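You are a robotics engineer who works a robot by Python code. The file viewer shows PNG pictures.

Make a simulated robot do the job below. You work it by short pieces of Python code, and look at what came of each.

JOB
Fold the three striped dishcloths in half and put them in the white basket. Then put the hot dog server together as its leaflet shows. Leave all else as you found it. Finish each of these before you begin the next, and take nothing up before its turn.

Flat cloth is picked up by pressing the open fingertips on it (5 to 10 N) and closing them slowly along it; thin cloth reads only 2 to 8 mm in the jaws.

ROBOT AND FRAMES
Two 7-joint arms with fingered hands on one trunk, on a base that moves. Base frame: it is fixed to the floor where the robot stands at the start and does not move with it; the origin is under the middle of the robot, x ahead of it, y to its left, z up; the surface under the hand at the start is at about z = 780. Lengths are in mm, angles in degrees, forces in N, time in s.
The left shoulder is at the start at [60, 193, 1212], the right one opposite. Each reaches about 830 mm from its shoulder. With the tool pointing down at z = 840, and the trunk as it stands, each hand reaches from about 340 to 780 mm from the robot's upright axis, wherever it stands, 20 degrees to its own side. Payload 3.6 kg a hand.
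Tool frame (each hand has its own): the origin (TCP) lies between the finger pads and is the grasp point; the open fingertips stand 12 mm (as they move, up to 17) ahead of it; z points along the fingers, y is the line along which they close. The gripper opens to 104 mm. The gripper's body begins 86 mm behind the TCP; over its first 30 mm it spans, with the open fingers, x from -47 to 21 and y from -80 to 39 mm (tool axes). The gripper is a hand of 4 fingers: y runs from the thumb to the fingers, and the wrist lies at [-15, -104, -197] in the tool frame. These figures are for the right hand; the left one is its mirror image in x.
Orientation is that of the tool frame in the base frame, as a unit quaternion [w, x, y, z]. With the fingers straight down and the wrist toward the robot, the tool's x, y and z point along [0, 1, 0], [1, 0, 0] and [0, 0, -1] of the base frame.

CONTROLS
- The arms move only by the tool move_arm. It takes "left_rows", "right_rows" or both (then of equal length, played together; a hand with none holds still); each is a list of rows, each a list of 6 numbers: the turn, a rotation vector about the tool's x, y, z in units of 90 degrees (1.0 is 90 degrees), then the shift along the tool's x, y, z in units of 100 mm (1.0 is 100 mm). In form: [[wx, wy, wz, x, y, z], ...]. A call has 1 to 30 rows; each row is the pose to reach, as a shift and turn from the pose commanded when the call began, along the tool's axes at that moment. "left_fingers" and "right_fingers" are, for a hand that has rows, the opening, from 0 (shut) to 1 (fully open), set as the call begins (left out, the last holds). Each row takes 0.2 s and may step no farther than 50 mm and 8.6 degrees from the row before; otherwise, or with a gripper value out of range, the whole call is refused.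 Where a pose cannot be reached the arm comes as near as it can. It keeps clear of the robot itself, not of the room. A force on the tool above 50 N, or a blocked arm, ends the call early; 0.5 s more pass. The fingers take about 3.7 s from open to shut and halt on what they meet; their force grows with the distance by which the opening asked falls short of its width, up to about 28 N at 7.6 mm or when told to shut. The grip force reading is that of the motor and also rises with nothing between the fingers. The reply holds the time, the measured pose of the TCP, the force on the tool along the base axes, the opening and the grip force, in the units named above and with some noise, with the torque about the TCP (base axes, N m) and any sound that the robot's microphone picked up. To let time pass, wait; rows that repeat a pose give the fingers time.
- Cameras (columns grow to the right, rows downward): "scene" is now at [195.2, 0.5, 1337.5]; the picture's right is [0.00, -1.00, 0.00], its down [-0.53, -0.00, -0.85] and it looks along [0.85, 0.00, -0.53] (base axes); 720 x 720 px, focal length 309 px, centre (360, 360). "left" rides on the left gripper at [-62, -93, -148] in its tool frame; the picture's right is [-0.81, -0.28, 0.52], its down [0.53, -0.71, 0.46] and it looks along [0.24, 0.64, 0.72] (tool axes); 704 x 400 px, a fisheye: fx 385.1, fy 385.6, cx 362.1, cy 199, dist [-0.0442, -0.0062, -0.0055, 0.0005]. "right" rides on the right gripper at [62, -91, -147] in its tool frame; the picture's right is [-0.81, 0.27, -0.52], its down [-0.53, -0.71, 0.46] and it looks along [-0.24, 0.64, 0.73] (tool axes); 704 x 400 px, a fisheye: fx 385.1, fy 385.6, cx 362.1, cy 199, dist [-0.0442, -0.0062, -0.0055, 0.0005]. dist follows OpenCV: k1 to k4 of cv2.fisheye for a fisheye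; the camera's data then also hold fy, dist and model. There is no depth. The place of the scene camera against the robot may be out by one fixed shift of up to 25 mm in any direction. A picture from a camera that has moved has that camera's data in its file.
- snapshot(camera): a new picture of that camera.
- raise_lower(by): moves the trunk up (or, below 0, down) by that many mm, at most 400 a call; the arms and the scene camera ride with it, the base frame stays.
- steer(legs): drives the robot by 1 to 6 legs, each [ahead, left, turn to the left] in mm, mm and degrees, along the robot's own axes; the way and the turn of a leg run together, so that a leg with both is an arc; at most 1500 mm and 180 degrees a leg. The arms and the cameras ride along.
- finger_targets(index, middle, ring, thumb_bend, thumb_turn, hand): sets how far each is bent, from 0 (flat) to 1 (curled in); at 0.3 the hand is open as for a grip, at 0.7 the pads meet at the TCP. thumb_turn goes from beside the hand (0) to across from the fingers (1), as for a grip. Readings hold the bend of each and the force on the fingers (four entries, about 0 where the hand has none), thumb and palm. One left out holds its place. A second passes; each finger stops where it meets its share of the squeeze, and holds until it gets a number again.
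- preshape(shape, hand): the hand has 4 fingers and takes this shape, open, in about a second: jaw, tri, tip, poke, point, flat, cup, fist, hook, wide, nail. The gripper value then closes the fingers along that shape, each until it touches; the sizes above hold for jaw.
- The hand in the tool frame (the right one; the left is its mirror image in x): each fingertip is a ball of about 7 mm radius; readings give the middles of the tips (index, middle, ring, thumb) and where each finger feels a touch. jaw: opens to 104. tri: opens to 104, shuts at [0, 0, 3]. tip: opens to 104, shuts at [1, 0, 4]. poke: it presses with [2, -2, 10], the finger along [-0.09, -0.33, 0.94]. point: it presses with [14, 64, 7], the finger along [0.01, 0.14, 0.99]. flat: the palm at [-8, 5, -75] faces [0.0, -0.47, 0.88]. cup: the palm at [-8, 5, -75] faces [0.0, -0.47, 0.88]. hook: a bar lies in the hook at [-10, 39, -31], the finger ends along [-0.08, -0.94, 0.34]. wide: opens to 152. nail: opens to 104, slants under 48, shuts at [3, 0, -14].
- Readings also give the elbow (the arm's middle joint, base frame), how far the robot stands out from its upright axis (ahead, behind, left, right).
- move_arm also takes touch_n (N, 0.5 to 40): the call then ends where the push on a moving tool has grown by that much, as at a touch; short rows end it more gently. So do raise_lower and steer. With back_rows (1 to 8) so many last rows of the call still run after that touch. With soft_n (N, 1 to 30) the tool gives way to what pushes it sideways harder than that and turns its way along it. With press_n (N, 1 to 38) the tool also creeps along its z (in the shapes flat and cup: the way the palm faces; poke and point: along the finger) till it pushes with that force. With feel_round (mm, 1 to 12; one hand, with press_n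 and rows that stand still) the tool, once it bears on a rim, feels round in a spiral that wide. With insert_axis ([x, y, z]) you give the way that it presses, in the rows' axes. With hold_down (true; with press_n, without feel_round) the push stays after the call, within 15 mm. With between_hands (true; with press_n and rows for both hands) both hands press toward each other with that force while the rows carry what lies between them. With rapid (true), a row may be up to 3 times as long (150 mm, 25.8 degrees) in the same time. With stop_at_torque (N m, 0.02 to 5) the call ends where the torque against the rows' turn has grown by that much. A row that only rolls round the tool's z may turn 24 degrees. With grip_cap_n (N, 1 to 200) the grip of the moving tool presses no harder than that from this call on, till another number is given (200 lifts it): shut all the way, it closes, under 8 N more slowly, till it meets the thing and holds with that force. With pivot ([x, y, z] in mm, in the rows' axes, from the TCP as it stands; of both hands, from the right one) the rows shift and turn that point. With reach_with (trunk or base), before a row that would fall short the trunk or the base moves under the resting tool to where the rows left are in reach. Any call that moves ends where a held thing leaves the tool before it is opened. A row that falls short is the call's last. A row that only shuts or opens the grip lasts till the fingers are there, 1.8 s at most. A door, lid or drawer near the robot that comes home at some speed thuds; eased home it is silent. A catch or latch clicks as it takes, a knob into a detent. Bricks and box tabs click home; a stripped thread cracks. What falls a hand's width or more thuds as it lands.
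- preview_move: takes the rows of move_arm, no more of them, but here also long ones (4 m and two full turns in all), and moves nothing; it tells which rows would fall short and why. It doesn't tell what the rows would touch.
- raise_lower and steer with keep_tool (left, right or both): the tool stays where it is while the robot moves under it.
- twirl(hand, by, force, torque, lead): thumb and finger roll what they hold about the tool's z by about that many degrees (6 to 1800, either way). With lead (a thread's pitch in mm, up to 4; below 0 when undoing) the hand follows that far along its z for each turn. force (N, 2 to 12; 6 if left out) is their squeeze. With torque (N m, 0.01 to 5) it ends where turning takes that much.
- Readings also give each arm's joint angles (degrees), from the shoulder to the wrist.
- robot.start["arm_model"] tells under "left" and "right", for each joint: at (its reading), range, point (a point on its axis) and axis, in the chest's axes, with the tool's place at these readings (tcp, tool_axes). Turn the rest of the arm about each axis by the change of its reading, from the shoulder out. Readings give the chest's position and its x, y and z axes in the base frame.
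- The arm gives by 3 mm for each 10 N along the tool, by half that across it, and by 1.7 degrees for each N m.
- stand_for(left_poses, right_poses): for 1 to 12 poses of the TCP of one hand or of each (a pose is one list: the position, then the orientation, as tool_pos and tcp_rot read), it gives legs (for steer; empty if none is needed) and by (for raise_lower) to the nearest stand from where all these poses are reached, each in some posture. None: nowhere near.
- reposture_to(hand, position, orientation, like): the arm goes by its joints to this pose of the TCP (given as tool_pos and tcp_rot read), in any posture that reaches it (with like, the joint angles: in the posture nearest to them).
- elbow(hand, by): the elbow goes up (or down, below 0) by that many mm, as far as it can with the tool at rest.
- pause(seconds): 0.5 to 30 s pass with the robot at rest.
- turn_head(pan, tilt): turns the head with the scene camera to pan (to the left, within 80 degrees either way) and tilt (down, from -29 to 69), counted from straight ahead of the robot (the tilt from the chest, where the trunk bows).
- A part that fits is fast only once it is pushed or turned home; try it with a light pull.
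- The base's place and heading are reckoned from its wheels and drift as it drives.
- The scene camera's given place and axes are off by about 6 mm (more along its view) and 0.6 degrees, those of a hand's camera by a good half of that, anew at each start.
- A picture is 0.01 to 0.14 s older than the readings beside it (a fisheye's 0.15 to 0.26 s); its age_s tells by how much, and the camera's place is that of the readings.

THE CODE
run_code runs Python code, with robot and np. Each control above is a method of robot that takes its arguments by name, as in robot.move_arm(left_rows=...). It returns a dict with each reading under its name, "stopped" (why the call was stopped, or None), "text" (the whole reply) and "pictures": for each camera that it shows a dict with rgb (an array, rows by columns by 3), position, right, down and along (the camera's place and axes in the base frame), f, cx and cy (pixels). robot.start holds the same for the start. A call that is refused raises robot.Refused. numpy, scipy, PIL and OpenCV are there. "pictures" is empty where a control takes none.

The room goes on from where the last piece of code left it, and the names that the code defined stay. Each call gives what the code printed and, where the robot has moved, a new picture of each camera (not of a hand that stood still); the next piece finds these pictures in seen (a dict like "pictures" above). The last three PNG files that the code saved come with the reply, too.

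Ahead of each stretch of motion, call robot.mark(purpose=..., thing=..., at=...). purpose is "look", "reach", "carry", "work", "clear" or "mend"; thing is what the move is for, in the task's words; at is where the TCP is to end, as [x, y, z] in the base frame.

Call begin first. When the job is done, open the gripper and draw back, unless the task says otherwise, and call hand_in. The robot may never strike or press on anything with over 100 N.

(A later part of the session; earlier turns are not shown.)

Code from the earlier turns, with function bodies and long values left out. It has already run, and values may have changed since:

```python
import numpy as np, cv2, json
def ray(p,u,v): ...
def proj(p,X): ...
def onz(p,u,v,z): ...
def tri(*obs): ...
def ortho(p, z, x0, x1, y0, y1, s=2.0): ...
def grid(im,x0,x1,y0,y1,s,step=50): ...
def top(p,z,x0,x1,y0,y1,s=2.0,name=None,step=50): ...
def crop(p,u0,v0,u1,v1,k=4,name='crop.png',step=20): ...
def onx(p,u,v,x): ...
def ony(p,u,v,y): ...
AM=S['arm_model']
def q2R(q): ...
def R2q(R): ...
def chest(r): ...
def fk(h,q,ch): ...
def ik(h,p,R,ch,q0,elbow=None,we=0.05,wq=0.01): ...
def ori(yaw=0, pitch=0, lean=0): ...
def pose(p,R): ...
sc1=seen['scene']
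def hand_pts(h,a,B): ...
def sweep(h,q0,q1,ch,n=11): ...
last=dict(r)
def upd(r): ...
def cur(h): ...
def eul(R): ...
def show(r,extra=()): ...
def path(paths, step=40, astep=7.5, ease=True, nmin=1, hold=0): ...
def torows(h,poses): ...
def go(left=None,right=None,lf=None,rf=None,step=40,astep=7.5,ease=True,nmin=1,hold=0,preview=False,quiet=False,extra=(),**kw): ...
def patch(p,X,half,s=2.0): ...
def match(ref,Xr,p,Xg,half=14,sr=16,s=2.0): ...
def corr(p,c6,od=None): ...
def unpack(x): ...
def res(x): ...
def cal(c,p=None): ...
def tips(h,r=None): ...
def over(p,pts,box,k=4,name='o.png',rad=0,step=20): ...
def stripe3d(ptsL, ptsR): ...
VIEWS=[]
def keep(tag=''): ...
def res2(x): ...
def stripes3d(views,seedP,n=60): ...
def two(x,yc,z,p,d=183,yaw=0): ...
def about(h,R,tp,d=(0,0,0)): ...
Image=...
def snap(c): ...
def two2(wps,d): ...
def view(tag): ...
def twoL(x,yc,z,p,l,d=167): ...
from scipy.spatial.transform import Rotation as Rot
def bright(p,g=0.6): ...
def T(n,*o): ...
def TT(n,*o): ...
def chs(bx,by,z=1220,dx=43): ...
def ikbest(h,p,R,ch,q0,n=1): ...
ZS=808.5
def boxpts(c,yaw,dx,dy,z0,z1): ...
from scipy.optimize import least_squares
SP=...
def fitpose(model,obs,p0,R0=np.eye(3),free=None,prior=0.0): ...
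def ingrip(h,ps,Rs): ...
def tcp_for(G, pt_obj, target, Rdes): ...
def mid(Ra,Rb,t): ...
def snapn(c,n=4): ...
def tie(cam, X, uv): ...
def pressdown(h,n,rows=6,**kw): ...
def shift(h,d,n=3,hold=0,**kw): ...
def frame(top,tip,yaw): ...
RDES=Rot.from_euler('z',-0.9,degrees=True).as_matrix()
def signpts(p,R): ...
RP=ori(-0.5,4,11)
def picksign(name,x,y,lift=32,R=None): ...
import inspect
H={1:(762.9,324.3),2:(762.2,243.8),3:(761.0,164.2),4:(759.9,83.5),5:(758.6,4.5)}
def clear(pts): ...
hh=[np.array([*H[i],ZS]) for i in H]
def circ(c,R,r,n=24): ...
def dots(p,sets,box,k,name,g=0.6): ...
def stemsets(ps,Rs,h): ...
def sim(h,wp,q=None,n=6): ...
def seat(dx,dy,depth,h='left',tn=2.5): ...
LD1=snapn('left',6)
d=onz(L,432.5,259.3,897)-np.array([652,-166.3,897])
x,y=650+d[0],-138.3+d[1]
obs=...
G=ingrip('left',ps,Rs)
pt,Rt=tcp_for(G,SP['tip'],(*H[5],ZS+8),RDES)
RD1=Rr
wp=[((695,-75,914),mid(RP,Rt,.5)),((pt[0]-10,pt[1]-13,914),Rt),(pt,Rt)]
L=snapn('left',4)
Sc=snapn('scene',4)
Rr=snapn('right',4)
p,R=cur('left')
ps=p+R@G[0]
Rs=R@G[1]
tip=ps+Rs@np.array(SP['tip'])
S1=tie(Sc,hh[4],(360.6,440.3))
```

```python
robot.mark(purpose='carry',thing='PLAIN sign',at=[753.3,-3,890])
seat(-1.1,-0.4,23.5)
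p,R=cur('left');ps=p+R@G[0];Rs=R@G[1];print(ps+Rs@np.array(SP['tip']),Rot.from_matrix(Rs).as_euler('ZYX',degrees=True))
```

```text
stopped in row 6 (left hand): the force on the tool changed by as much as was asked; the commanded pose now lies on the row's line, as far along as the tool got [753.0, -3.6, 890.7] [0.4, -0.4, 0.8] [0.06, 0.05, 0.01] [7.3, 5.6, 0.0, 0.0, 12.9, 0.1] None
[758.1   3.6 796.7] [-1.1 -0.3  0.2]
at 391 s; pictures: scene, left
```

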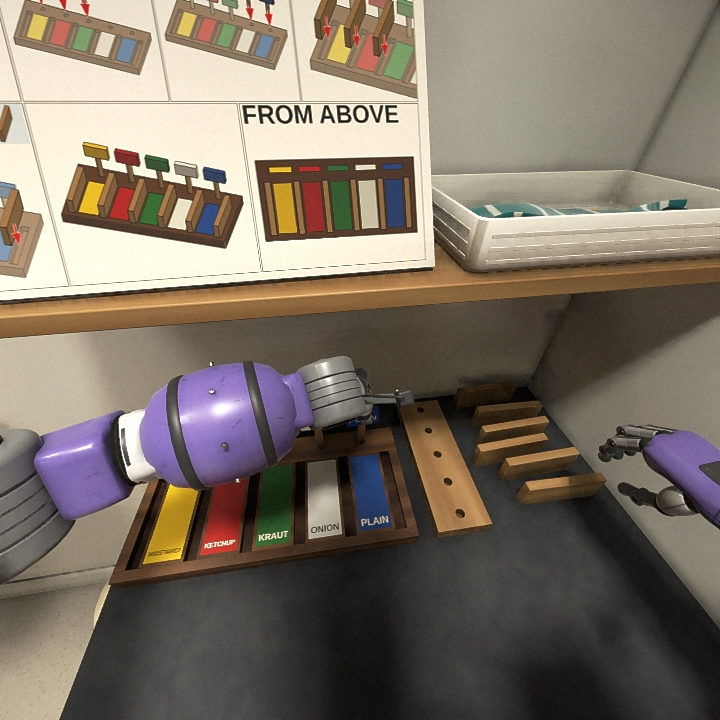

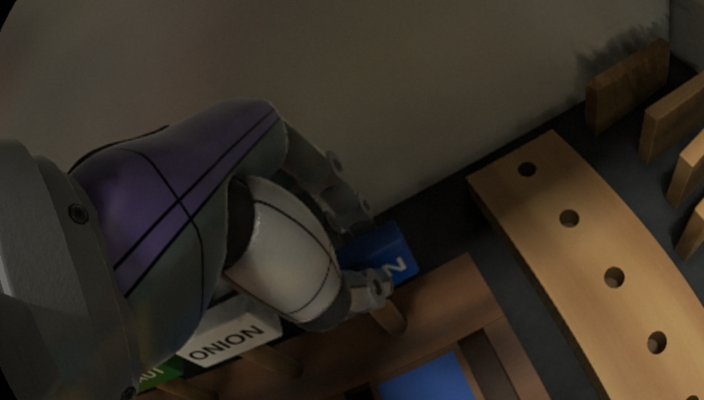

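```python
crop(bright(LD1),420,40,704,340,4,'a.png'); crop(bright(RD1),155,140,355,400,5,'b.png'); Sc=snapn('scene',6); crop(bright(Sc,0.8),445,370,625,515,7,'c.png')
```

```text
at 391 s; pictures: a.png, b.png, c.png
```

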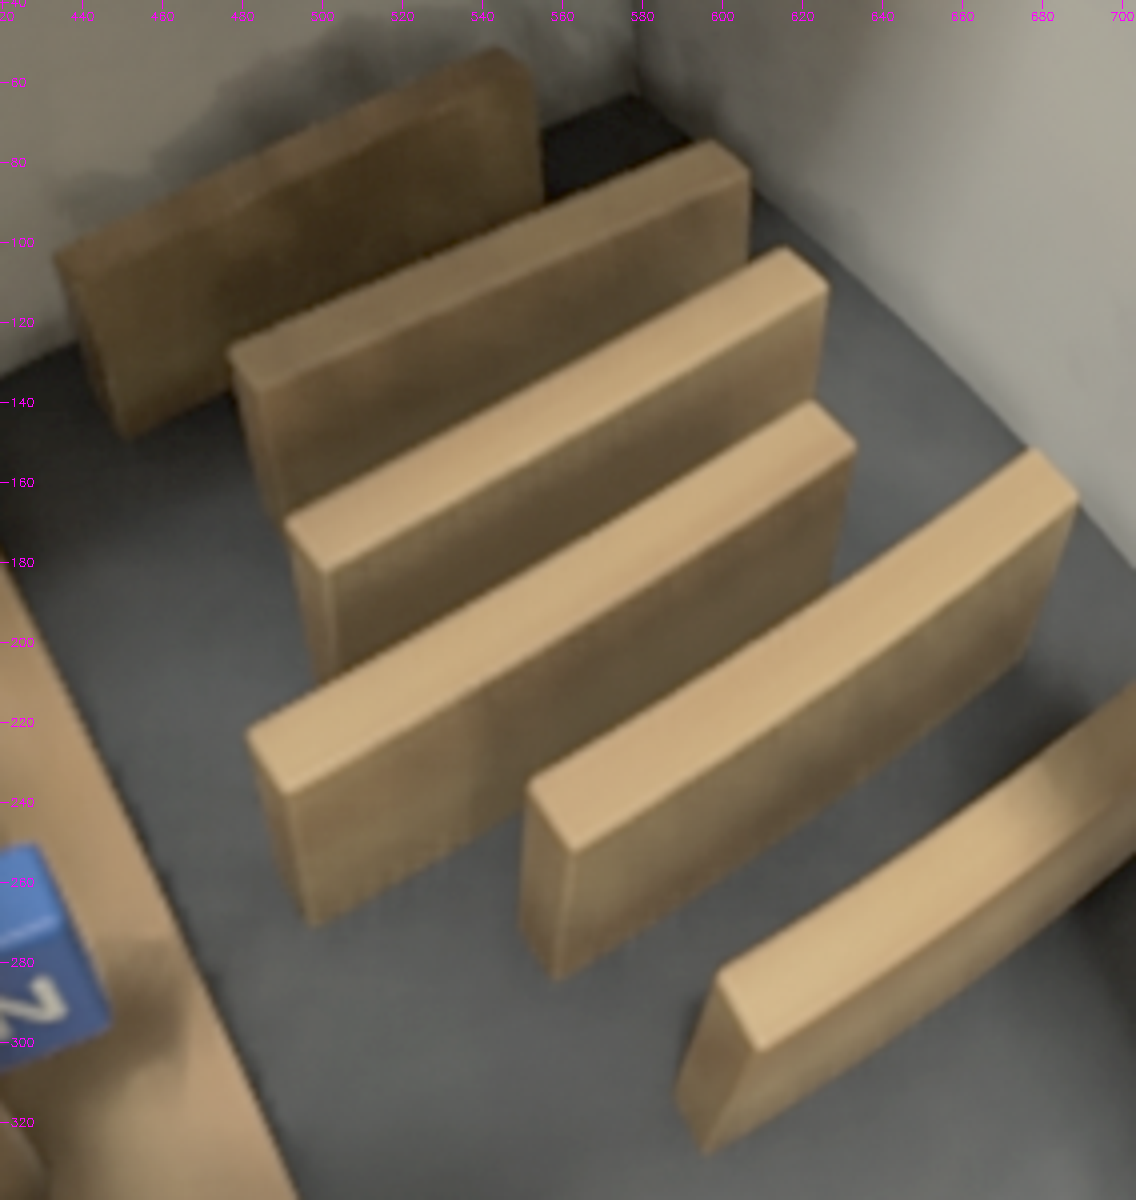

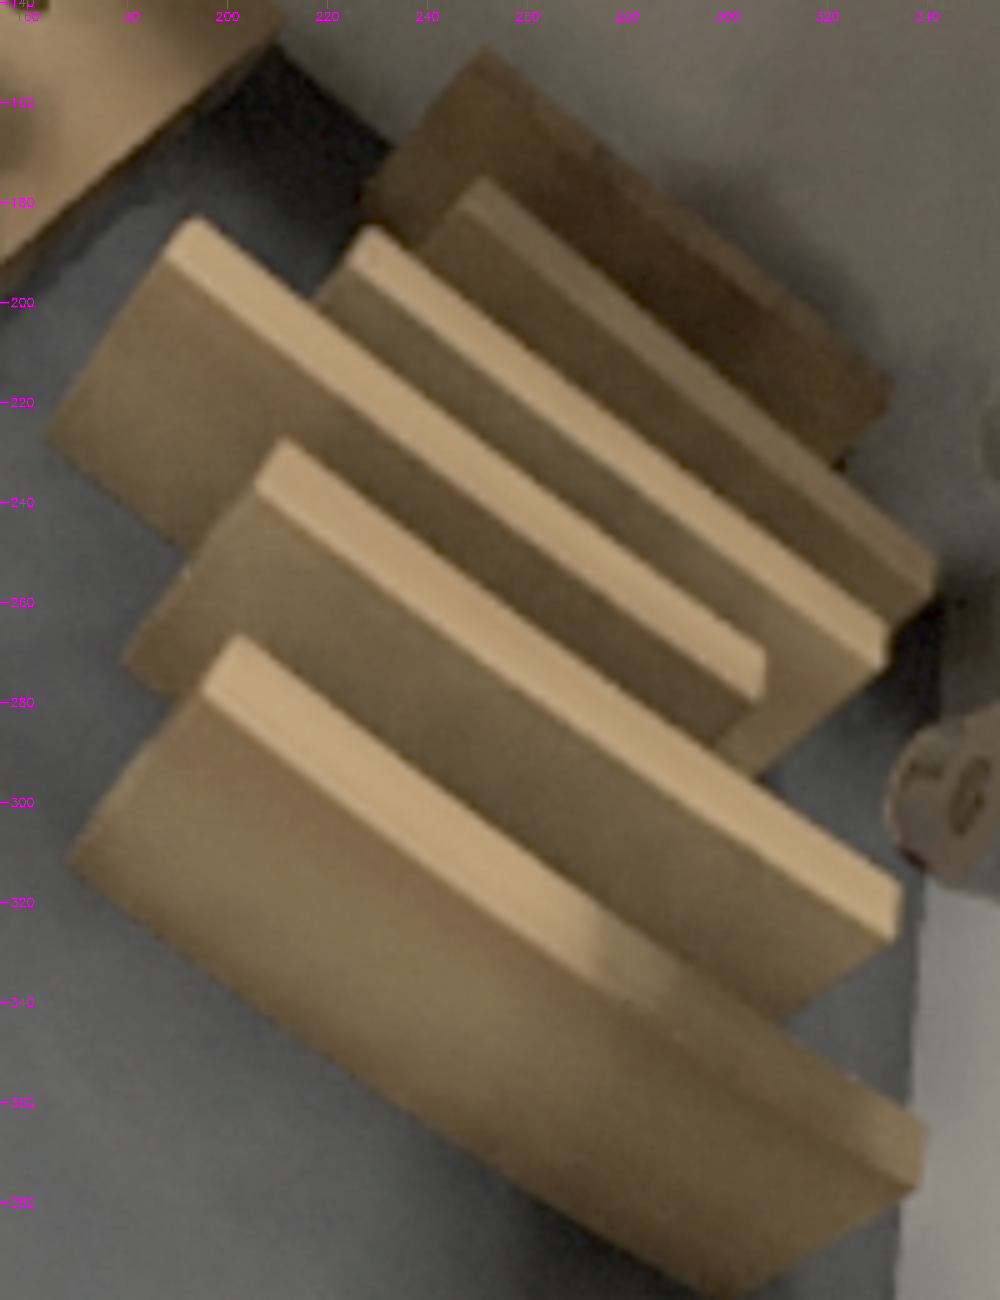

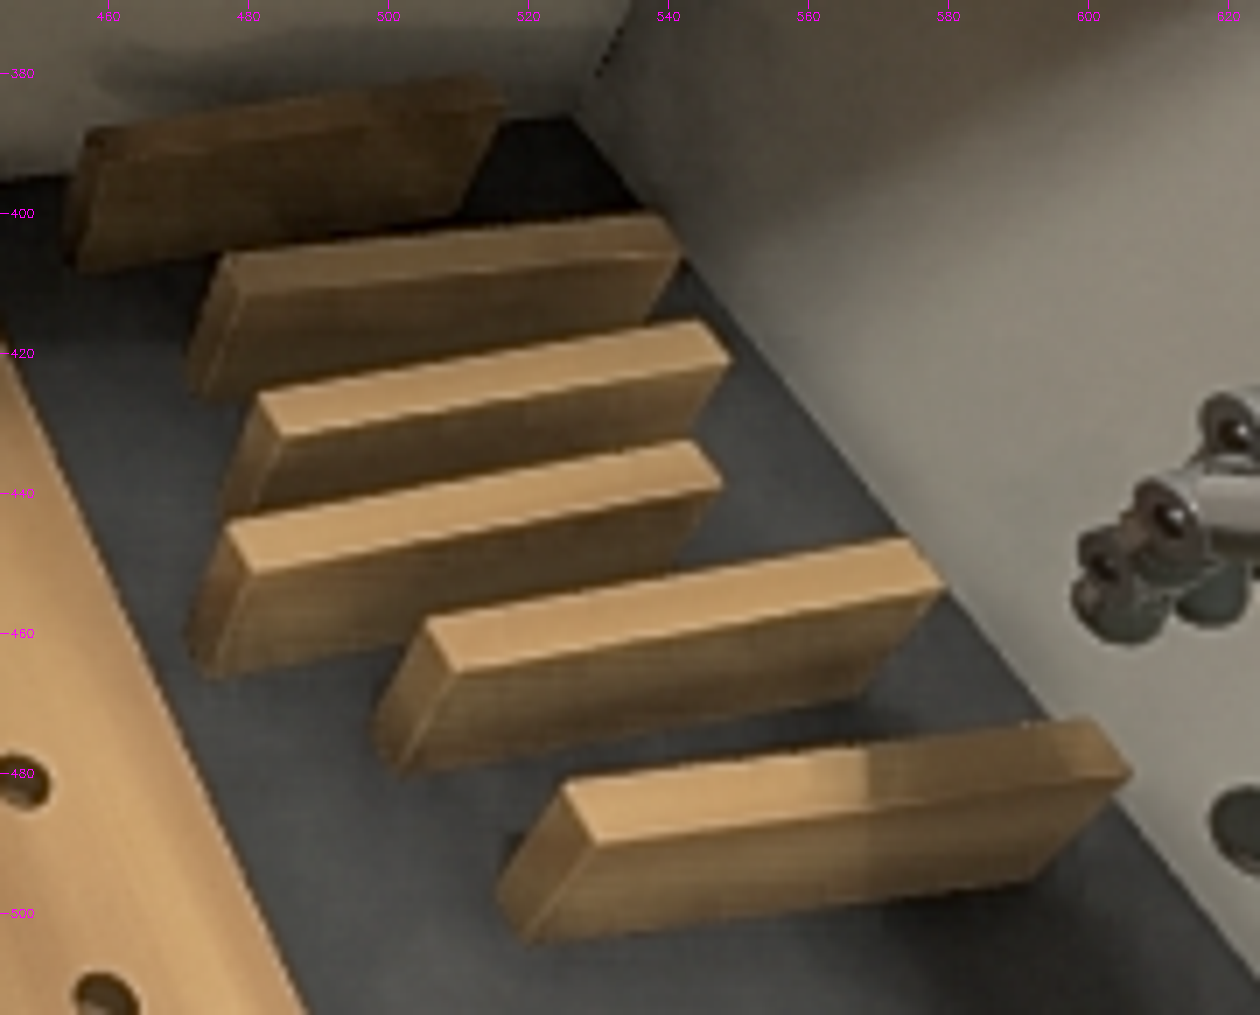

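```python
oL={1:dict(tbl=(718,971),tfl=(758,1052),bfl=(707,1157),bbl=(675,1103)),2:dict(tbl=(527,781),tfl=(572,852),bfl=(557,985),tbr=(1034,445),tfr=(1080,494),bfr=(1022,660)),3:dict(tbl=(245,733),tfl=(288,795),bfl=(312,930),tbr=(814,398),tfr=(859,446)),4:dict(tbl=(284,518),tfl=(327,573),tbr=(786,244),tfr=(830,286)),5:dict(tbl=(226,349),tfl=(260,392),tbr=(712,138),tfr=(752,173)),6:dict(tbl=(52,253),tfl=(80,288),bfl=(127,442),tbr=(500,44),tfr=(535,75))}
oR={1:dict(tbl=(238,632),tfl=(200,690),bfl=(66,858),tbr=(928,1127),tfr=(920,1190)),2:dict(tbl=(286,435),tfl=(254,485),bfl=(120,660),tbr=(904,885),tfr=(895,943)),3:dict(tbl=(197,213),tfl=(163,255),bfl=(42,435),tbr=(767,652),tfr=(762,702)),4:dict(tbl=(372,223),tfl=(346,260),tbr=(888,627),tfr=(884,671)),5:dict(tbl=(485,174),tfl=(458,205),tbr=(938,558),tfr=(932,595)),6:dict(tbl=(487,45),tbr=(893,380))}
oS={1:dict(tbl=(563,782),tfl=(595,845),bfl=(528,945),tbr=(1092,716),tfr=(1134,774),bfr=(1030,882)),2:dict(tbl=(425,620),tfl=(455,674),bfl=(402,778),tbr=(905,537),tfr=(945,587),bfr=(862,694)),3:dict(tbl=(226,523),tfl=(250,574),bfl=(215,680),tbr=(692,438),tfr=(724,485)),4:dict(tbl=(257,396),tfl=(283,437),tbr=(700,319),tfr=(733,359)),5:dict(tbl=(225,255),tfl=(245,294),tbr=(657,213),tfr=(683,254)),6:dict(tbl=(88,128),tfl=(103,162),bfl=(82,275),tbr=(485,72),tfr=(505,105))}
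def dmodel(t,Ln,Hh):
    return {a+b+c:np.array([(-1 if b=='f' else 1)*t/2,(1 if c=='l' else -1)*Ln/2,0 if a=='t' else -Hh]) for a in 'tb' for b in 'fb' for c in 'lr'}
def rotcam(cam,rv):
    q=dict(cam);Rm=Rot.from_rotvec(rv).as_matrix()
    for k in ('right','down','along'): q[k]=Rm@np.array(cam[k])
    return q
sets=[(LD1,oL,420,40,4),(RD1,oR,155,140,5),(Sc,oS,445,370,7)]
def f(x):
    M=dmodel(*x[:3]);e=[]
    for ci,(cam,o,u0,v0,k) in enumerate(sets):
        c=rotcam(cam,x[22+3*ci:25+3*ci])
        for i in o:
            P=np.array([x[1+3*i],x[2+3*i],x[3]]);Rz=Rot.from_euler('z',x[3+3*i],degrees=True).as_matrix()
            for key,(X,Y) in o[i].items(): e+=list(proj(c,P+Rz@M[key])-np.array([u0+X/k-.5,v0+Y/k-.5]))
    return np.r_[e,x[22:28]*400,x[28:]*200]
x0=np.r_[15,138,55,835.5,np.ravel([[610,-320,0],[657,-310,0],[692,-273,0],[730,-300,0],[780,-312,0],[837,-294,0]]),np.zeros(9)]
s=least_squares(f,x0);print(np.round(s.x[:4],1),np.round(s.x[4:22].reshape(6,3),1),np.round(np.degrees(s.x[22:]),2),np.sqrt((s.fun**2).mean()),np.abs(s.fun).max())
DV=s.x[4:22].reshape(6,3);DM=dmodel(*s.x[:3]);ZD=s.x[3]
```

```text
[ 15.2 137.   51.5 838.5] [[ 604.2 -323.7   -2.1]
 [ 654.2 -314.1    1.3]
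 [ 690.  -277.2    2.5]
 [ 728.2 -304.6    2.1]
 [ 772.6 -316.5   -1.8]
 [ 833.  -297.7    2. ]] [ 0.3 -0.2  0.1 -0.3  0.1 -0.3 -0.3  0.1 -0.3] 0.6240968787018532 2.613548015236063
at 391 s; pictures: none, as the robot has not moved
```

```python
def f2(x): return np.r_[f(x),(x[3]-x[2]-780.5)*5]
s2=least_squares(f2,s.x);print(np.round(s2.x[:4],1),np.round(s2.x[4:22].reshape(6,3),1),np.round(np.degrees(s2.x[22:]),2),np.sqrt((s2.fun**2).mean()),np.abs(s2.fun).max())
# rack holes seen in both hand cameras give an independent check of heights
crop(bright(LD1,0.5),575,270,665,340,12,'a.png',10);crop(bright(Sc,0.6),510,470,615,512,12,'b.png',10);
```

```text
[ 15.3 139.2  53.3 834. ] [[ 606.5 -325.9   -1.8]
 [ 657.  -316.     1.3]
 [ 693.3 -278.6    2.4]
 [ 732.1 -306.4    2.1]
 [ 777.2 -318.5   -1.8]
 [ 838.8 -299.3    1.8]] [ 0.4 -0.2  0.1 -0.4  0.4 -0.3 -0.2  0.1 -0.2] 0.7110815472617448 3.104424731509488
at 391 s; pictures: a.png, b.png
```

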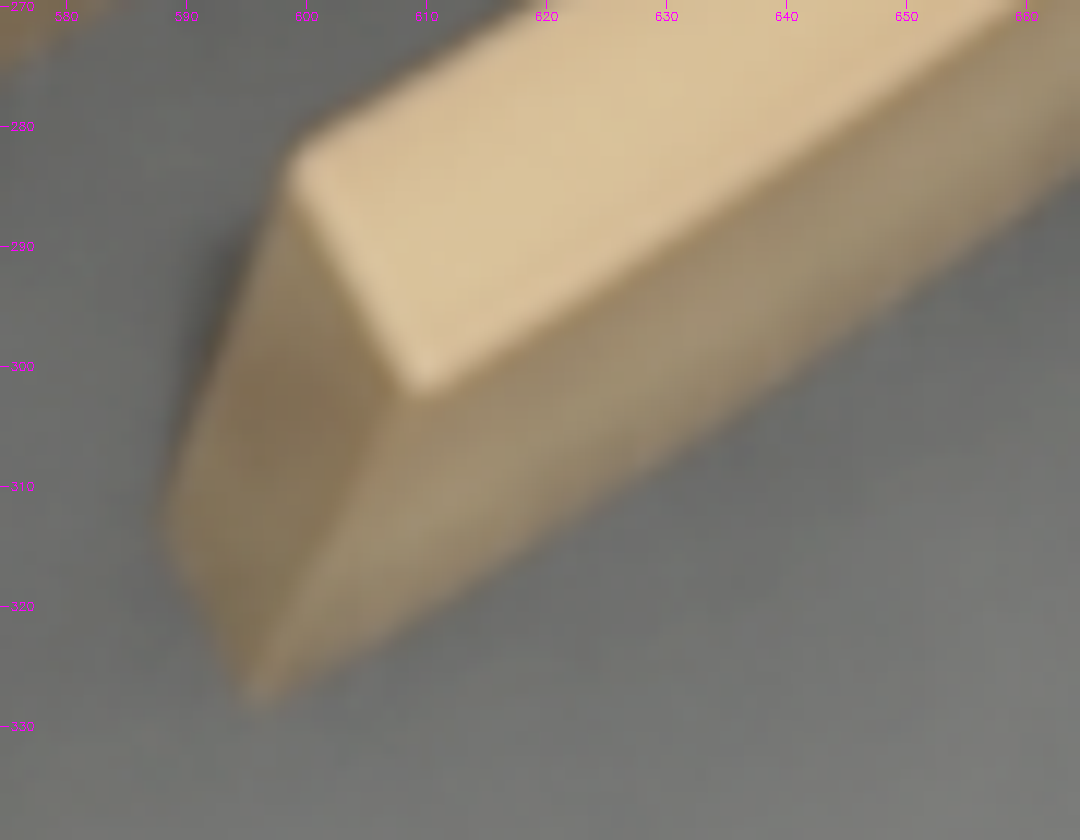

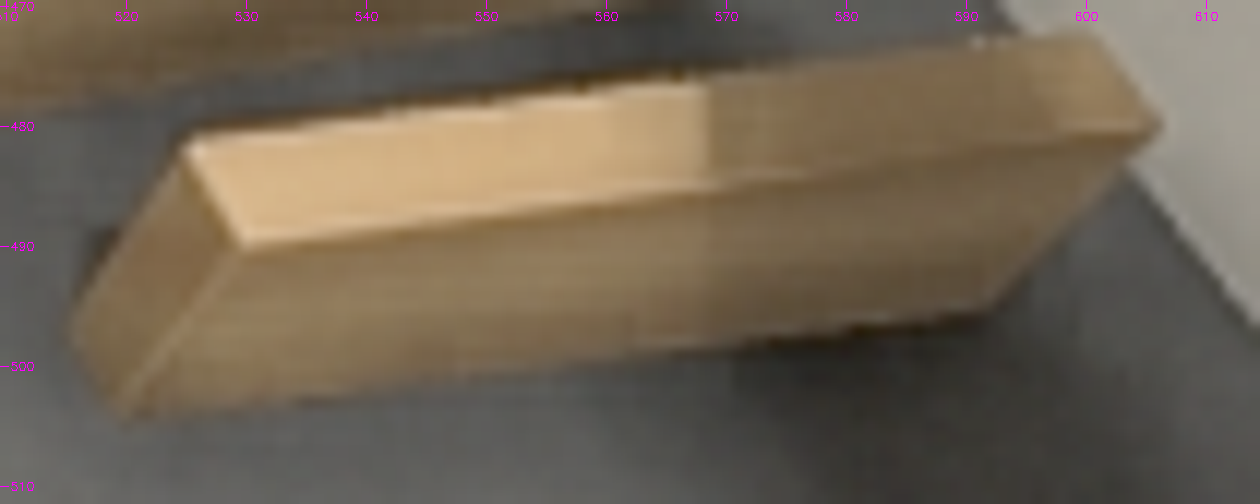

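```python
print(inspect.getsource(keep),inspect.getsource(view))
cams=[(k,np.round(v['position']).tolist(),np.round(v['along'],2).tolist(),v['rgb'].shape[:2]) for k,v in list(globals().items()) if isinstance(v,dict) and 'rgb' in v and 'position' in v]
for c in cams: print(c)
print([k for k in last if k.startswith('right')]);print(last['right_fingertips'] if 'right_fingertips' in last else None)
Image.fromarray(robot.start['pictures']['scene']['rgb']).save('a.png')
q,e1,e2,pts=ik('right',*cur('right'),chest(last),np.array(last['right_joint angles']));print(np.round(pts))
```

```text
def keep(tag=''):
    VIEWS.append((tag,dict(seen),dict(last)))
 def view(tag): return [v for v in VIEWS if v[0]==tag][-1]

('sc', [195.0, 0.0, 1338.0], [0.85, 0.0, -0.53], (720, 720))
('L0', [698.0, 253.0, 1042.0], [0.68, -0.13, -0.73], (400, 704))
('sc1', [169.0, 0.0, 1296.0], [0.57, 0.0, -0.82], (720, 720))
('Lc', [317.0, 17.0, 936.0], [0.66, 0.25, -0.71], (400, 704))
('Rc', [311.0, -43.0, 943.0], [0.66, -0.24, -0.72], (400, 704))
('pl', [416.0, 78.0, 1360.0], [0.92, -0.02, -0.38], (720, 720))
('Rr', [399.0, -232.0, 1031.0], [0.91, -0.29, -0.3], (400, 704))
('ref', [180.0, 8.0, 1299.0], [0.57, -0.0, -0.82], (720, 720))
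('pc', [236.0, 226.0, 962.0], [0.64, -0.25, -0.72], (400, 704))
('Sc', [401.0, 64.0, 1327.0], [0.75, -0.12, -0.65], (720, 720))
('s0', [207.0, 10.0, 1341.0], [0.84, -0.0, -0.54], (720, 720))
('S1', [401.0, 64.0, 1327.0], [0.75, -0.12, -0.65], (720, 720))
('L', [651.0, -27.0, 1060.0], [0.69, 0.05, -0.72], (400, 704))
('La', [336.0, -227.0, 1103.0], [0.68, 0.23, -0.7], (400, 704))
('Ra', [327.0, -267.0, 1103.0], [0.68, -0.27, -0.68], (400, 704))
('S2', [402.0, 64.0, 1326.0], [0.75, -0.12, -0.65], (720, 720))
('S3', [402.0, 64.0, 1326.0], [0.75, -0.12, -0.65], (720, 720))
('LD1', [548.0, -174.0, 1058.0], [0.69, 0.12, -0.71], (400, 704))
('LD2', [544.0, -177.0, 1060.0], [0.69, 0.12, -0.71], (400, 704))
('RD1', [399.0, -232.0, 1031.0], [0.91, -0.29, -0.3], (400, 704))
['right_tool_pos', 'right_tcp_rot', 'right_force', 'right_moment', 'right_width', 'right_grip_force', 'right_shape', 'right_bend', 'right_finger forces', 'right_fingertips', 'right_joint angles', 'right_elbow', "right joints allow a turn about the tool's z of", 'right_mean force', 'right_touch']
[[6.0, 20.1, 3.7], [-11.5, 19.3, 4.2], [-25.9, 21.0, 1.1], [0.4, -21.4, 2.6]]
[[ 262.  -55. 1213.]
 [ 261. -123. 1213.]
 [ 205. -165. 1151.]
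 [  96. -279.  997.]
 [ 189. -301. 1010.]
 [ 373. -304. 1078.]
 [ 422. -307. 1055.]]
at 391 s; pictures: a.png
```

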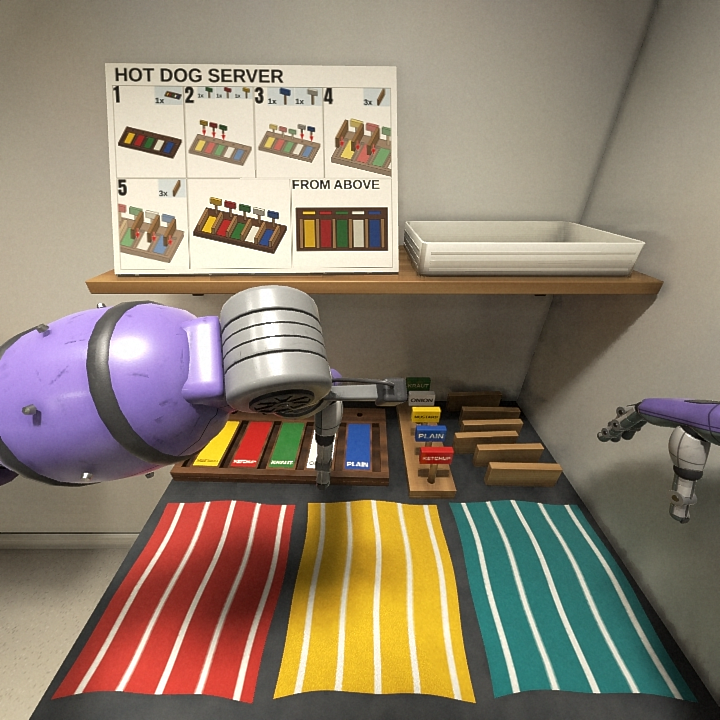

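```python
Image.fromarray(bright(sc1,0.7)['rgb']).save('a.png')
print([(v[0],v[2].get('robot x, y, heading')) for v in VIEWS])
Image.fromarray(bright(Sc,0.7)['rgb']).save('b.png')
```

```text
[('cornerheld', [-40.7, 214.1, 0.3]), ('redhang', [-40.7, 214.1, 0.3]), ('redflat', [-40.7, 214.1, 0.3]), ('redpinch3', [-40.7, 214.1, 0.3]), ('tent', [-40.7, 214.1, 0.3]), ('redhang2', [-40.7, 214.1, 0.3]), ('redhigh', [-40.7, 214.1, 0.3]), ('overbasket', [165.4, 2.6, -0.5]), ('redin', [165.6, 2.6, -0.5]), ('reddone', [165.6, 2.5, -0.5]), ('yellowflat', [25.2, 1.9, -0.1]), ('yellowpinch', [25.2, 1.9, -0.1]), ('yellowlift', [25.2, 1.9, -0.1]), ('yellowflat2', [25.2, 1.9, -0.1]), ('yellowpinch2', [25.2, 1.9, -0.1]), ('table_free_1', [25.1, 1.9, -0.1]), ('yellow_in_basket', [160.1, 4.1, -0.2]), ('table_free_2', [25.5, 7.6, -0.7]), ('teal_lifted', [25.5, 7.6, -0.7]), ('table_free_3', [25.5, 7.6, -0.7]), ('teal_in_basket', [167.3, 1.4, -0.5]), ('down1', [35.8, 69.7, -0.5]), ('front1', [35.8, 69.7, -0.5]), ('front2', [207.0, 69.1, -0.4])]
at 391 s; pictures: a.png, b.png
```

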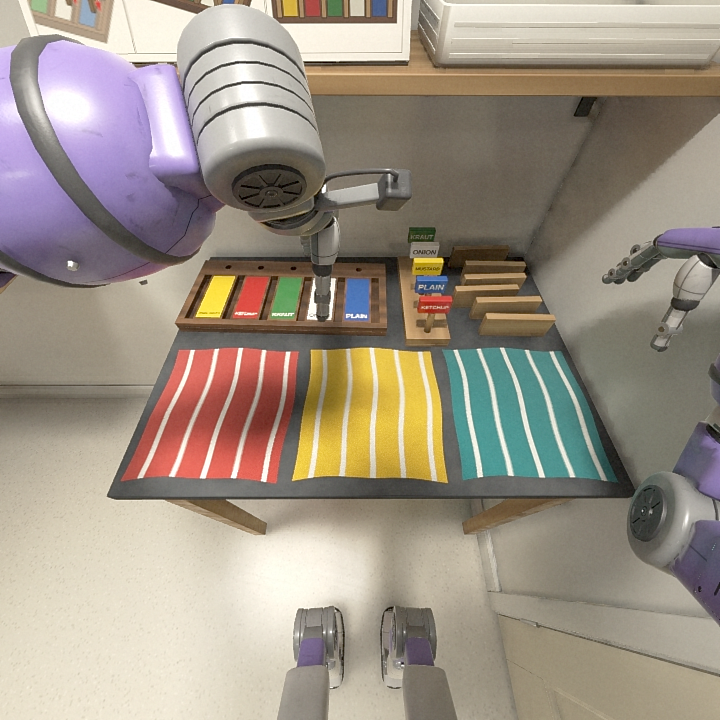

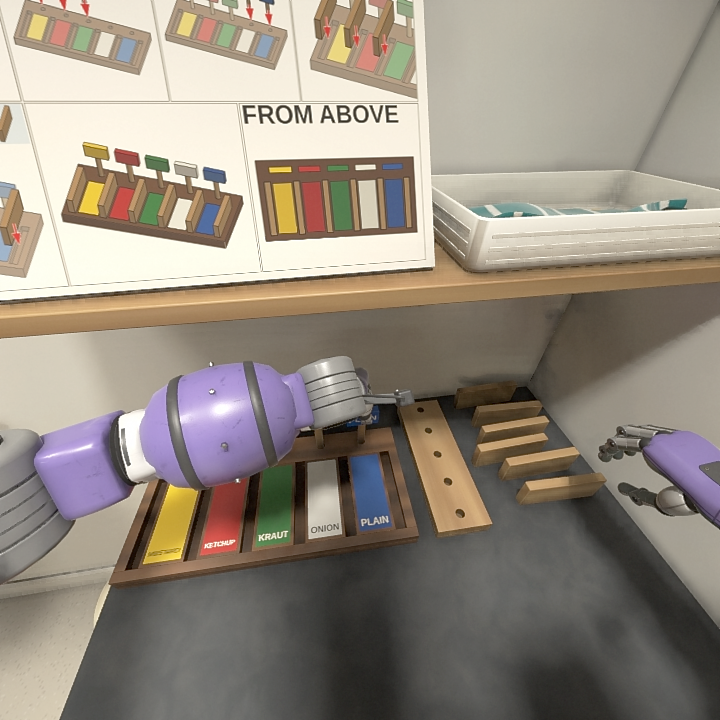

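```python
print('edge',onz(sc1,108,496,780),onz(sc1,635,497,780),'leg',onz(sc1,266,534,0),onz(sc1,266,521,0),'foot',onz(sc1,294,612,50),onz(sc1,335,607,50))
print(robot.start['left_joint angles'],robot.start['right_joint angles'],AM['right']['range'])
ch=chest(last)
Rp=ori(-1.8,17,4);Rs_=ori(89,4,4)
wp=[((596,-323,870),Rp),((596,-323,822),Rp),((590,-323,885),Rp),((600,-200,890),ori(30,12,4)),((630,0,880),ori(75,6,4)),((655,200,870),Rs_),((662,366,862),Rs_),((662,366,838),Rs_)]
q=sim('right',wp)
print('family at slot 1')
for ez in (900,1000,1100,1200):
    q2,e1,e2,pts=ik('right',np.array([662,366,838.]),Rs_,ch,q,elbow=np.array([520,0,ez]),we=0.1);print(np.round(q2),round(e1,1),round(e2,1),'elb',np.round(pts[3]),clear(pts))
print('family at D1, D6')
for P in ((596,-323,822),(828,-298,822)):
  for e in ((200,-250,900),(300,-350,1000),(350,-430,1100)):
    q2,e1,e2,pts=ik('right',np.array(P,float),Rp,ch,np.array(last['right_joint angles']),elbow=np.array(e),we=0.1);print(P,np.round(q2),round(e1,1),round(e2,1),'elb',np.round(pts[3]),clear(pts))
```

```text
edge [271.8 393.1 780. ] [ 271.4 -427.7  780. ] leg [297.4 345.6   0. ] [340.1 353.2   0. ] foot [ 78.6 206.8  50. ] [91.  78.9 50. ]
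[102.8, 34.3, -73.1, 120.9, 49.9, -97.8, 77.6] [49.4, 21.4, 22.6, 121.1, -153.0, 115.2, 172.5] [[-66.0, 170.0], [-23.0, 147.0], [-147.0, 147.0], [2.0, 144.0], [-164.0, 164.0], [-115.0, 115.0], [-172.0, 172.0]]
[ 596 -323  870] [ -5.  31.  28. 126.  37. -52.  -1.] 0.0 0.0 elb [ 156. -294.  973.] wr [ 438. -322. 1029.] clr 186
[ 596 -323  822] [ -5.  28.  24. 119.  36. -44.  -5.] 0.0 0.0 elb [ 152. -280.  965.] wr [ 438. -322.  981.] clr 218
[ 590 -323  885] [ -6.  32.  30. 129.  39. -54.  -0.] 0.0 0.0 elb [ 152. -298.  977.] wr [ 432. -322. 1044.] clr 181
[ 600 -200  890] [  2.  46.  13. 131.  55. -56. -13.] 0.0 0.0 elb [ 204. -352. 1006.] wr [ 478. -274. 1062.] clr 134
[630   0 880] [ 45.  32. -28. 116.  63. -76. -35.] 0.0 0.0 elb [ 379. -280.  969.] wr [ 600. -121. 1066.] clr 60
[655 200 870] [ 62.   3. -47.  89.  53. -77. -38.] 0.0 0.0 elb [ 468. -123.  978.] wr [ 655.   82. 1060.] clr 61
[662 366 862] [ 74. -23. -55.  49.  50. -60. -40.] 0.0 0.0 elb [ 486.   18. 1047.] wr [ 662.  248. 1052.] clr 69
[662 366 838] [ 74. -23. -58.  45.  54. -56. -42.] 0.0 0.0 elb [ 486.   19. 1048.] wr [ 662.  248. 1028.] clr 89
family at slot 1
[ 72. -23. -55.  47.  50. -57. -42.] 2.3 0.3 elb [ 481.   18. 1040.] 91
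[ 75. -22. -61.  46.  57. -55. -41.] 0.8 0.1 elb [ 489.   15. 1049.] 88
[ 90. -19. -93.  45.  89. -40. -35.] 0.0 0.0 elb [ 523.    4. 1098.] 63
[ 105.  -23. -123.   46.  132.  -26.  -44.] 1.2 0.1 elb [ 534.   18. 1152.] 29
family at D1, D6
(596, -323, 822) [  2.  16.  30. 119.  39. -53. -21.] 0.4 0.1 elb [ 172. -222.  930.] 217
(596, -323, 822) [-13.  48.  15. 119.  22. -33.  27.] 1.5 0.1 elb [ 159. -360. 1035.] 217
(596, -323, 822) [-36.  91.   7. 119. -29. -37. 113.] 1.2 0.1 elb [ 279. -436. 1192.] 214
(828, -298, 822) [ 44.  25.   0.  79.  25. -46.  -6.] 2.0 0.2 elb [ 382. -257.  957.] 141
(828, -298, 822) [ 49.  42. -26.  79.  27. -37.  20.] 0.9 0.1 elb [ 382. -325. 1007.] 136
(828, -298, 822) [ 71.  56. -68.  79.  21. -28.  56.] 0.9 0.1 elb [ 409. -368. 1086.] 112
at 391 s; pictures: none, as the robot has not moved
```

```python
b0=np.array(last['robot x, y, heading']);
def moved(dx,dy,da):
    Rz=Rot.from_euler('z',da,degrees=True).as_matrix();o=np.array([b0[0],b0[1],0])
    return lambda p,R:(Rz@(np.array(p,float)-o)+o+[dx,dy,0],Rz@R),lambda p,R:(Rz.T@(np.array(p,float)-o-[dx,dy,0])+o,Rz.T@R)
fw,bw=moved(0,30,12)
print('right now ->',fw(*cur('right'))[0])
wpb=[bw(*w) for w in wp+[((640,100,880),Rs_),((620,-100,890),ori(45,12,4)),((640,-315,880),Rp),((828,-298,870),Rp),((828,-298,822),Rp)]]
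q=np.array(last['right_joint angles']);p0,R0=cur('right')
for p1,R1 in wpb:
    for t in np.linspace(0,1,7)[1:]: q,e1,e2,pts=ik('right',p0*(1-t)+p1*t,mid(R0,R1,t),ch,q)
    p0,R0=p1,R1;P=np.array([fw(x,np.eye(3))[0] for x in pts]);print(np.round(fw(p1,R1)[0]),np.round(q),round(e1,1),'elb',np.round(P[3]),clear(P))
ppark,Rpark=np.array([470,450,940.]),ori(-30,15,15)
pb,Rb=bw(ppark,Rpark);print(pb,eul(Rb))
p,R=cur('left')
wl=[(p+[0,0,17],R),(p+[-4,0,32],R),((660,90,935),mid(R,Rb,.25)),((560,260,945),mid(R,Rb,.7)),(pb,Rb)]
sim('left',wl);go(left=wl,preview=True)
# predicted view
c=dict(L);Rl=R.T;c['position']=ppark+Rpark@(Rl@(L['position']-np.array([754.3,-2.5,910.8])))
for k in ('right','down','along'): c[k]=Rpark@Rl@L[k]
for y in (366,206,46,-34): print(y,[np.round(proj(c,np.array([x,y,808.5]))) for x in (590,730)])
```

```text
right now -> [ 627.6 -195.8  952.1]
[ 596. -323.  870.] [-22.  27.  47. 124.  50. -43.  -7.] 0.0 elb [ 154. -271. 1014.] 186
[ 596. -323.  822.] [-21.  25.  41. 117.  49. -36. -11.] 0.0 elb [ 157. -260. 1002.] 218
[ 590. -323.  885.] [-24.  27.  50. 126.  51. -44.  -6.] 0.0 elb [ 148. -273. 1020.] 181
[ 600. -200.  890.] [-27.  43.  41. 130.  68. -46. -20.] 0.0 elb [ 193. -329. 1060.] 134
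[630.   0. 880.] [ 27.  53. -14. 123.  72. -63. -33.] 0.0 elb [ 386. -311. 1022.] 60
[655. 200. 870.] [ 56.  22. -40. 103.  57. -75. -32.] 0.0 elb [ 491. -140.  972.] 61
[662. 366. 862.] [ 67.  -3. -49.  75.  46. -68. -30.] 0.0 elb [513.   6. 999.] 69
[662. 366. 838.] [ 65.  -4. -49.  72.  46. -64. -33.] 0.0 elb [507.   6. 994.] 93
[640. 100. 880.] [ 47.  37. -31. 115.  67. -75. -36.] 0.0 elb [ 457. -227.  987.] 51
[ 620. -100.  890.] [ -7.  45.  22. 132.  63. -55. -21.] 0.0 elb [ 259. -318. 1016.] 102
[ 640. -315.  880.] [-10.  28.  44. 121.  45. -52.  -6.] 0.0 elb [ 203. -265.  981.] 146
[ 828. -298.  870.] [ 29.  37.  18.  89.  34. -52.  -4.] 0.0 elb [ 388. -260.  974.] 92
[ 828. -298.  822.] [ 29.  35.  16.  83.  34. -44.  -7.] 0.0 elb [ 385. -249.  965.] 140
[537.2 357.7 940. ] [-42.  15.  15.]
[753.  -4. 908.] [ 92.  19. -84.  96.  31. -70.  83.] 0.0 0.0 elb [ 549.  333. 1100.] wr [ 641.   59. 1091.] clr 28
[749.  -4. 923.] [ 93.  19. -84.  98.  33. -72.  83.] 0.0 0.0 elb [ 551.  335. 1107.] wr [ 637.   59. 1106.] clr 15
[660  90 935] [ 89.  44. -84. 128.  30. -67.  81.] 0.0 0.0 elb [ 489.  457. 1115.] wr [ 552.  175. 1112.] clr 45
[560 260 945] [ 85.  94. -88. 140.  54. -23.  38.] 0.0 0.0 elb [ 277.  575. 1209.] wr [ 469.  382. 1108.] clr 118
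[537. 358. 940.] [ 101.  106. -105.  124.  135.  -30.  -56.] 0.0 0.0 elb [ 210.  570. 1219.] wr [ 462.  501. 1094.] clr 130
13 rows: every row is in reach
left fingertips at the last pose, as now bent (base frame): [[543.0, 344.0, 941.0], [555.0, 359.0, 938.0], [570.0, 365.0, 937.0], [528.0, 362.0, 935.0]]
366 [array([403., 242.]), array([330., 196.])]
206 [array([499., 155.]), array([419., 129.])]
46 [array([559.,  96.]), array([485.,  81.])]
-34 [array([580.,  76.]), array([510.,  63.])]
at 391 s; pictures: scene
```

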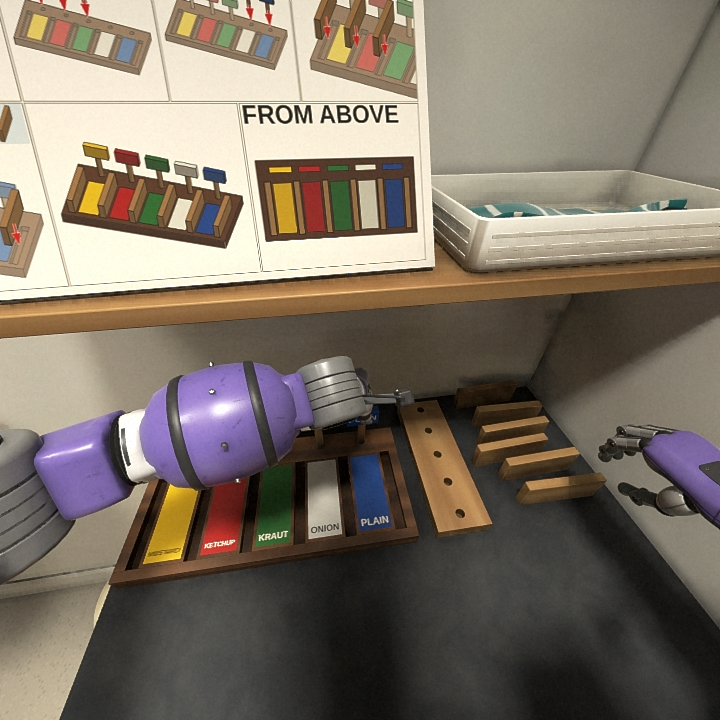

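```python
for ppark,Rpark in ((np.array([480,450,935.]),ori(-12,12,25)),(np.array([490,470,935.]),ori(-8,10,24)),(np.array([470,440,925.]),ori(-10,12,22))):
    pb,Rb=bw(ppark,Rpark);print(pb,eul(Rb))
    wl=[(p+[0,0,17],R),(p+[-4,0,32],R),((660,90,932),mid(R,Rb,.25)),((575,250,935),mid(R,Rb,.7)),(pb,Rb)]
    sim('left',wl[3:],q=[89,44,-84,128,30,-67,81]) if False else sim('left',wl)
    c['position']=ppark+Rpark@(Rl@(L['position']-np.array([754.3,-2.5,910.8])))
    for k in ('right','down','along'): c[k]=Rpark@Rl@L[k]
    print(c['position'],[[np.round(proj(c,np.array([x,y,808.5]))).tolist() for x in (590,730)] for y in (366,206,46,-34)])
```

```text
[547.  355.7 935. ] [-24.  12.  25.]
[753.  -4. 908.] [ 92.  19. -84.  96.  31. -70.  83.] 0.0 0.0 elb [ 549.  333. 1100.] wr [ 641.   59. 1091.] clr 28
[749.  -4. 923.] [ 93.  19. -84.  98.  33. -72.  83.] 0.0 0.0 elb [ 551.  335. 1107.] wr [ 637.   59. 1106.] clr 15
[660  90 932] [ 88.  44. -83. 128.  29. -70.  86.] 0.0 0.0 elb [ 489.  455. 1109.] wr [ 550.  172. 1109.] clr 49
[575 250 935] [ 81.  89. -87. 140.  35. -27.  69.] 0.0 0.0 elb [ 297.  573. 1197.] wr [ 472.  366. 1096.] clr 120
[547. 356. 935.] [  99.  106. -106.  126.  130.  -20.  -35.] 0.0 0.0 elb [ 208.  570. 1221.] wr [ 451.  492. 1084.] clr 144
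[ 361.6  470.5 1073.7] [[[426.0, 242.0], [372.0, 169.0]], [[550.0, 186.0], [481.0, 131.0]], [[627.0, 147.0], [560.0, 104.0]], [[653.0, 133.0], [590.0, 95.0]]]
[560.9 373.1 935. ] [-20.  10.  24.]
[753.  -4. 908.] [ 92.  19. -84.  96.  31. -70.  83.] 0.0 0.0 elb [ 549.  333. 1100.] wr [ 641.   59. 1091.] clr 28
[749.  -4. 923.] [ 93.  19. -84.  98.  33. -72.  83.] 0.0 0.0 elb [ 551.  335. 1107.] wr [ 637.   59. 1106.] clr 15
[660  90 932] [ 88.  43. -83. 128.  29. -71.  87.] 0.0 0.0 elb [ 491.  453. 1109.] wr [ 550.  169. 1110.] clr 48
[575 250 935] [ 81.  89. -86. 142.  33. -31.  72.] 0.0 0.0 elb [ 300.  573. 1195.] wr [ 470.  359. 1100.] clr 120
[561. 373. 935.] [  94.  105. -100.  124.  125.  -19.  -27.] 0.0 0.0 elb [ 216.  571. 1227.] wr [ 461.  500. 1090.] clr 133
[ 374.7  480.9 1077.4] [[[459.0, 235.0], [402.0, 158.0]], [[581.0, 182.0], [511.0, 122.0]], [[654.0, 145.0], [589.0, 98.0]], [[678.0, 132.0], [617.0, 90.0]]]
[535.1 348.  925. ] [-22.  12.  22.]
[753.  -4. 908.] [ 92.  19. -84.  96.  31. -70.  83.] 0.0 0.0 elb [ 549.  333. 1100.] wr [ 641.   59. 1091.] clr 28
[749.  -4. 923.] [ 93.  19. -84.  98.  33. -72.  83.] 0.0 0.0 elb [ 551.  335. 1107.] wr [ 637.   59. 1106.] clr 15
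[660  90 932] [ 88.  43. -84. 128.  29. -71.  86.] 0.0 0.0 elb [ 491.  452. 1109.] wr [ 549.  169. 1109.] clr 49
[575 250 935] [ 81.  89. -87. 142.  30. -31.  73.] 0.0 0.0 elb [ 299.  573. 1195.] wr [ 467.  358. 1099.] clr 123
[535. 348. 925.] [ 45. 108. -66. 131.  43.   8.  54.] 0.0 0.0 elb [ 253.  566. 1286.] wr [ 432.  474. 1078.] clr 164
[ 349.6  449.3 1063.3] [[[423.0, 228.0], [372.0, 157.0]], [[552.0, 170.0], [483.0, 117.0]], [[634.0, 130.0], [566.0, 89.0]], [[661.0, 116.0], [597.0, 79.0]]]
at 391 s; pictures: none, as the robot has not moved
```

```python
ppark,Rpark=np.array([490,470,935.]),ori(-8,10,24);pb,Rb=bw(ppark,Rpark)
wl=[(p+[0,0,17],R),(p+[-4,0,32],R),((670,70,930),R)]
qa=sim('left',wl)
for e in ((250,500,1000),(300,520,1050)):
    qb,e1,e2,pts=ik('left',pb,Rb,ch,np.array([10,45,-20,125,50,-40,10.]),elbow=np.array(e),we=0.03);print(np.round(qb),e1,np.round(pts[3]))
sweep('left',qa,qb,ch)
```

```text
[753.  -4. 908.] [ 92.  19. -84.  96.  31. -70.  83.] 0.0 0.0 elb [ 549.  333. 1100.] wr [ 641.   59. 1091.] clr 28
[749.  -4. 923.] [ 93.  19. -84.  98.  33. -72.  83.] 0.0 0.0 elb [ 551.  335. 1107.] wr [ 637.   59. 1106.] clr 15
[670  70 930] [ 90.  36. -84. 124.  30. -79.  89.] 0.0 0.0 elb [ 515.  418. 1106.] wr [ 558.  132. 1114.] clr 39
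[ -2.  40.  36. 124.  84. -72.  -9.] 0.06642777022764038 [189. 475. 997.]
[-10.  48.  36. 124.  89. -61.  -8.] 0.12005186980301916 [ 177.  506. 1038.]
0.0 tcp [670.  70. 930.] ymin 21 ymax 187 xmax 744 zmin 916 elb [ 514.6  418.2 1106.2]
0.1 tcp [652.6  66.3 926.3] ymin 35 ymax 203 xmax 732 zmin 908 elb [ 492.1  425.2 1072. ]
0.2 tcp [640.4  72.3 924.9] ymin 47 ymax 229 xmax 724 zmin 901 elb [ 464.3  433.  1042.5]
0.3 tcp [632.2  88.  923.9] ymin 59 ymax 261 xmax 718 zmin 896 elb [ 432.1  441.6 1018.5]
0.4 tcp [626.3 112.8 922. ] ymin 82 ymax 301 xmax 713 zmin 892 elb [ 396.4  450.8 1000.7]
0.5 tcp [620.7 145.8 919.2] ymin 115 ymax 344 xmax 708 zmin 889 elb [358.4 460.3 989.6]
0.6 tcp [613.6 185.5 916.1] ymin 155 ymax 390 xmax 700 zmin 888 elb [319.2 470.  985.5]
0.7 tcp [604.  230.3 914.3] ymin 200 ymax 435 xmax 688 zmin 889 elb [280.1 479.7 988.6]
0.8 tcp [591.5 278.1 915.7] ymin 248 ymax 479 xmax 673 zmin 895 elb [242.5 489.  998.7]
0.9 tcp [576.7 326.5 922.1] ymin 297 ymax 520 xmax 655 zmin 906 elb [ 207.7  497.8 1015.4]
1.0 tcp [561.1 373.1 935. ] ymin 343 ymax 555 xmax 636 zmin 916 elb [ 176.8  506.  1038. ]
at 391 s; pictures: none, as the robot has not moved
```

```python
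robot.mark(purpose='clear',thing='PLAIN sign',at=list(np.round(pb)))
shift('left',(0,0,0),1,1,left_fingers=0.27)
p,R=cur('left')
r=go(left=[(p+[0,0,17],R),(p+[-4,0,32],R),((660,60,932),R)],step=40,quiet=True);print(r['stopped'],r['left_joint angles'])
qq=Rot.from_matrix(Rb).as_quat();quat=[qq[3],*qq[:3]]
r=upd(robot.reposture_to(hand='left',position=[float(x) for x in pb],orientation=[float(x) for x in quat],like=[-5,44,36,124,86,-66,-8]));show(r)
```

```text
t 392.0 None pos [753.1, -3.3, 890.4] F [-0.1, -0.3, 0.2] M [0.04, -0.01, 0.02] w 22.7 ff [0.0, 0.0, 0.0, 0.1, 0.0, 0.1] {'left_mean force': [0.18, -0.34, 0.83]}
None [89.6, 34.3, -84.5, 124.7, 28.8, -80.9, 90.4]
t 397.3 stopped None | base [207.4, 69.1, -0.4] chest [244.9, 69.4, 1221.5] out [420.0, 260.0, 520.0, 430.0]
  left [561.1, 373.6, 935.3] ypl [-19.8   9.9  24. ] F [0.1, -0.6, -0.1] w 27.4 g 0.1 elb [181.0, 492.0, 1018.0] q [-6, 44, 36, 124, 86, -66, -8]
  right [557.2, -306.7, 952.2] ypl [-0.1 27.9  7.8] F [0.3, 0.2, -0.2] w 25.8 g 0.0 elb [96.0, -279.0, 997.0] q [-18, 27, 41, 142, 44, -45, -5]
at 397 s; pictures: scene, left
```

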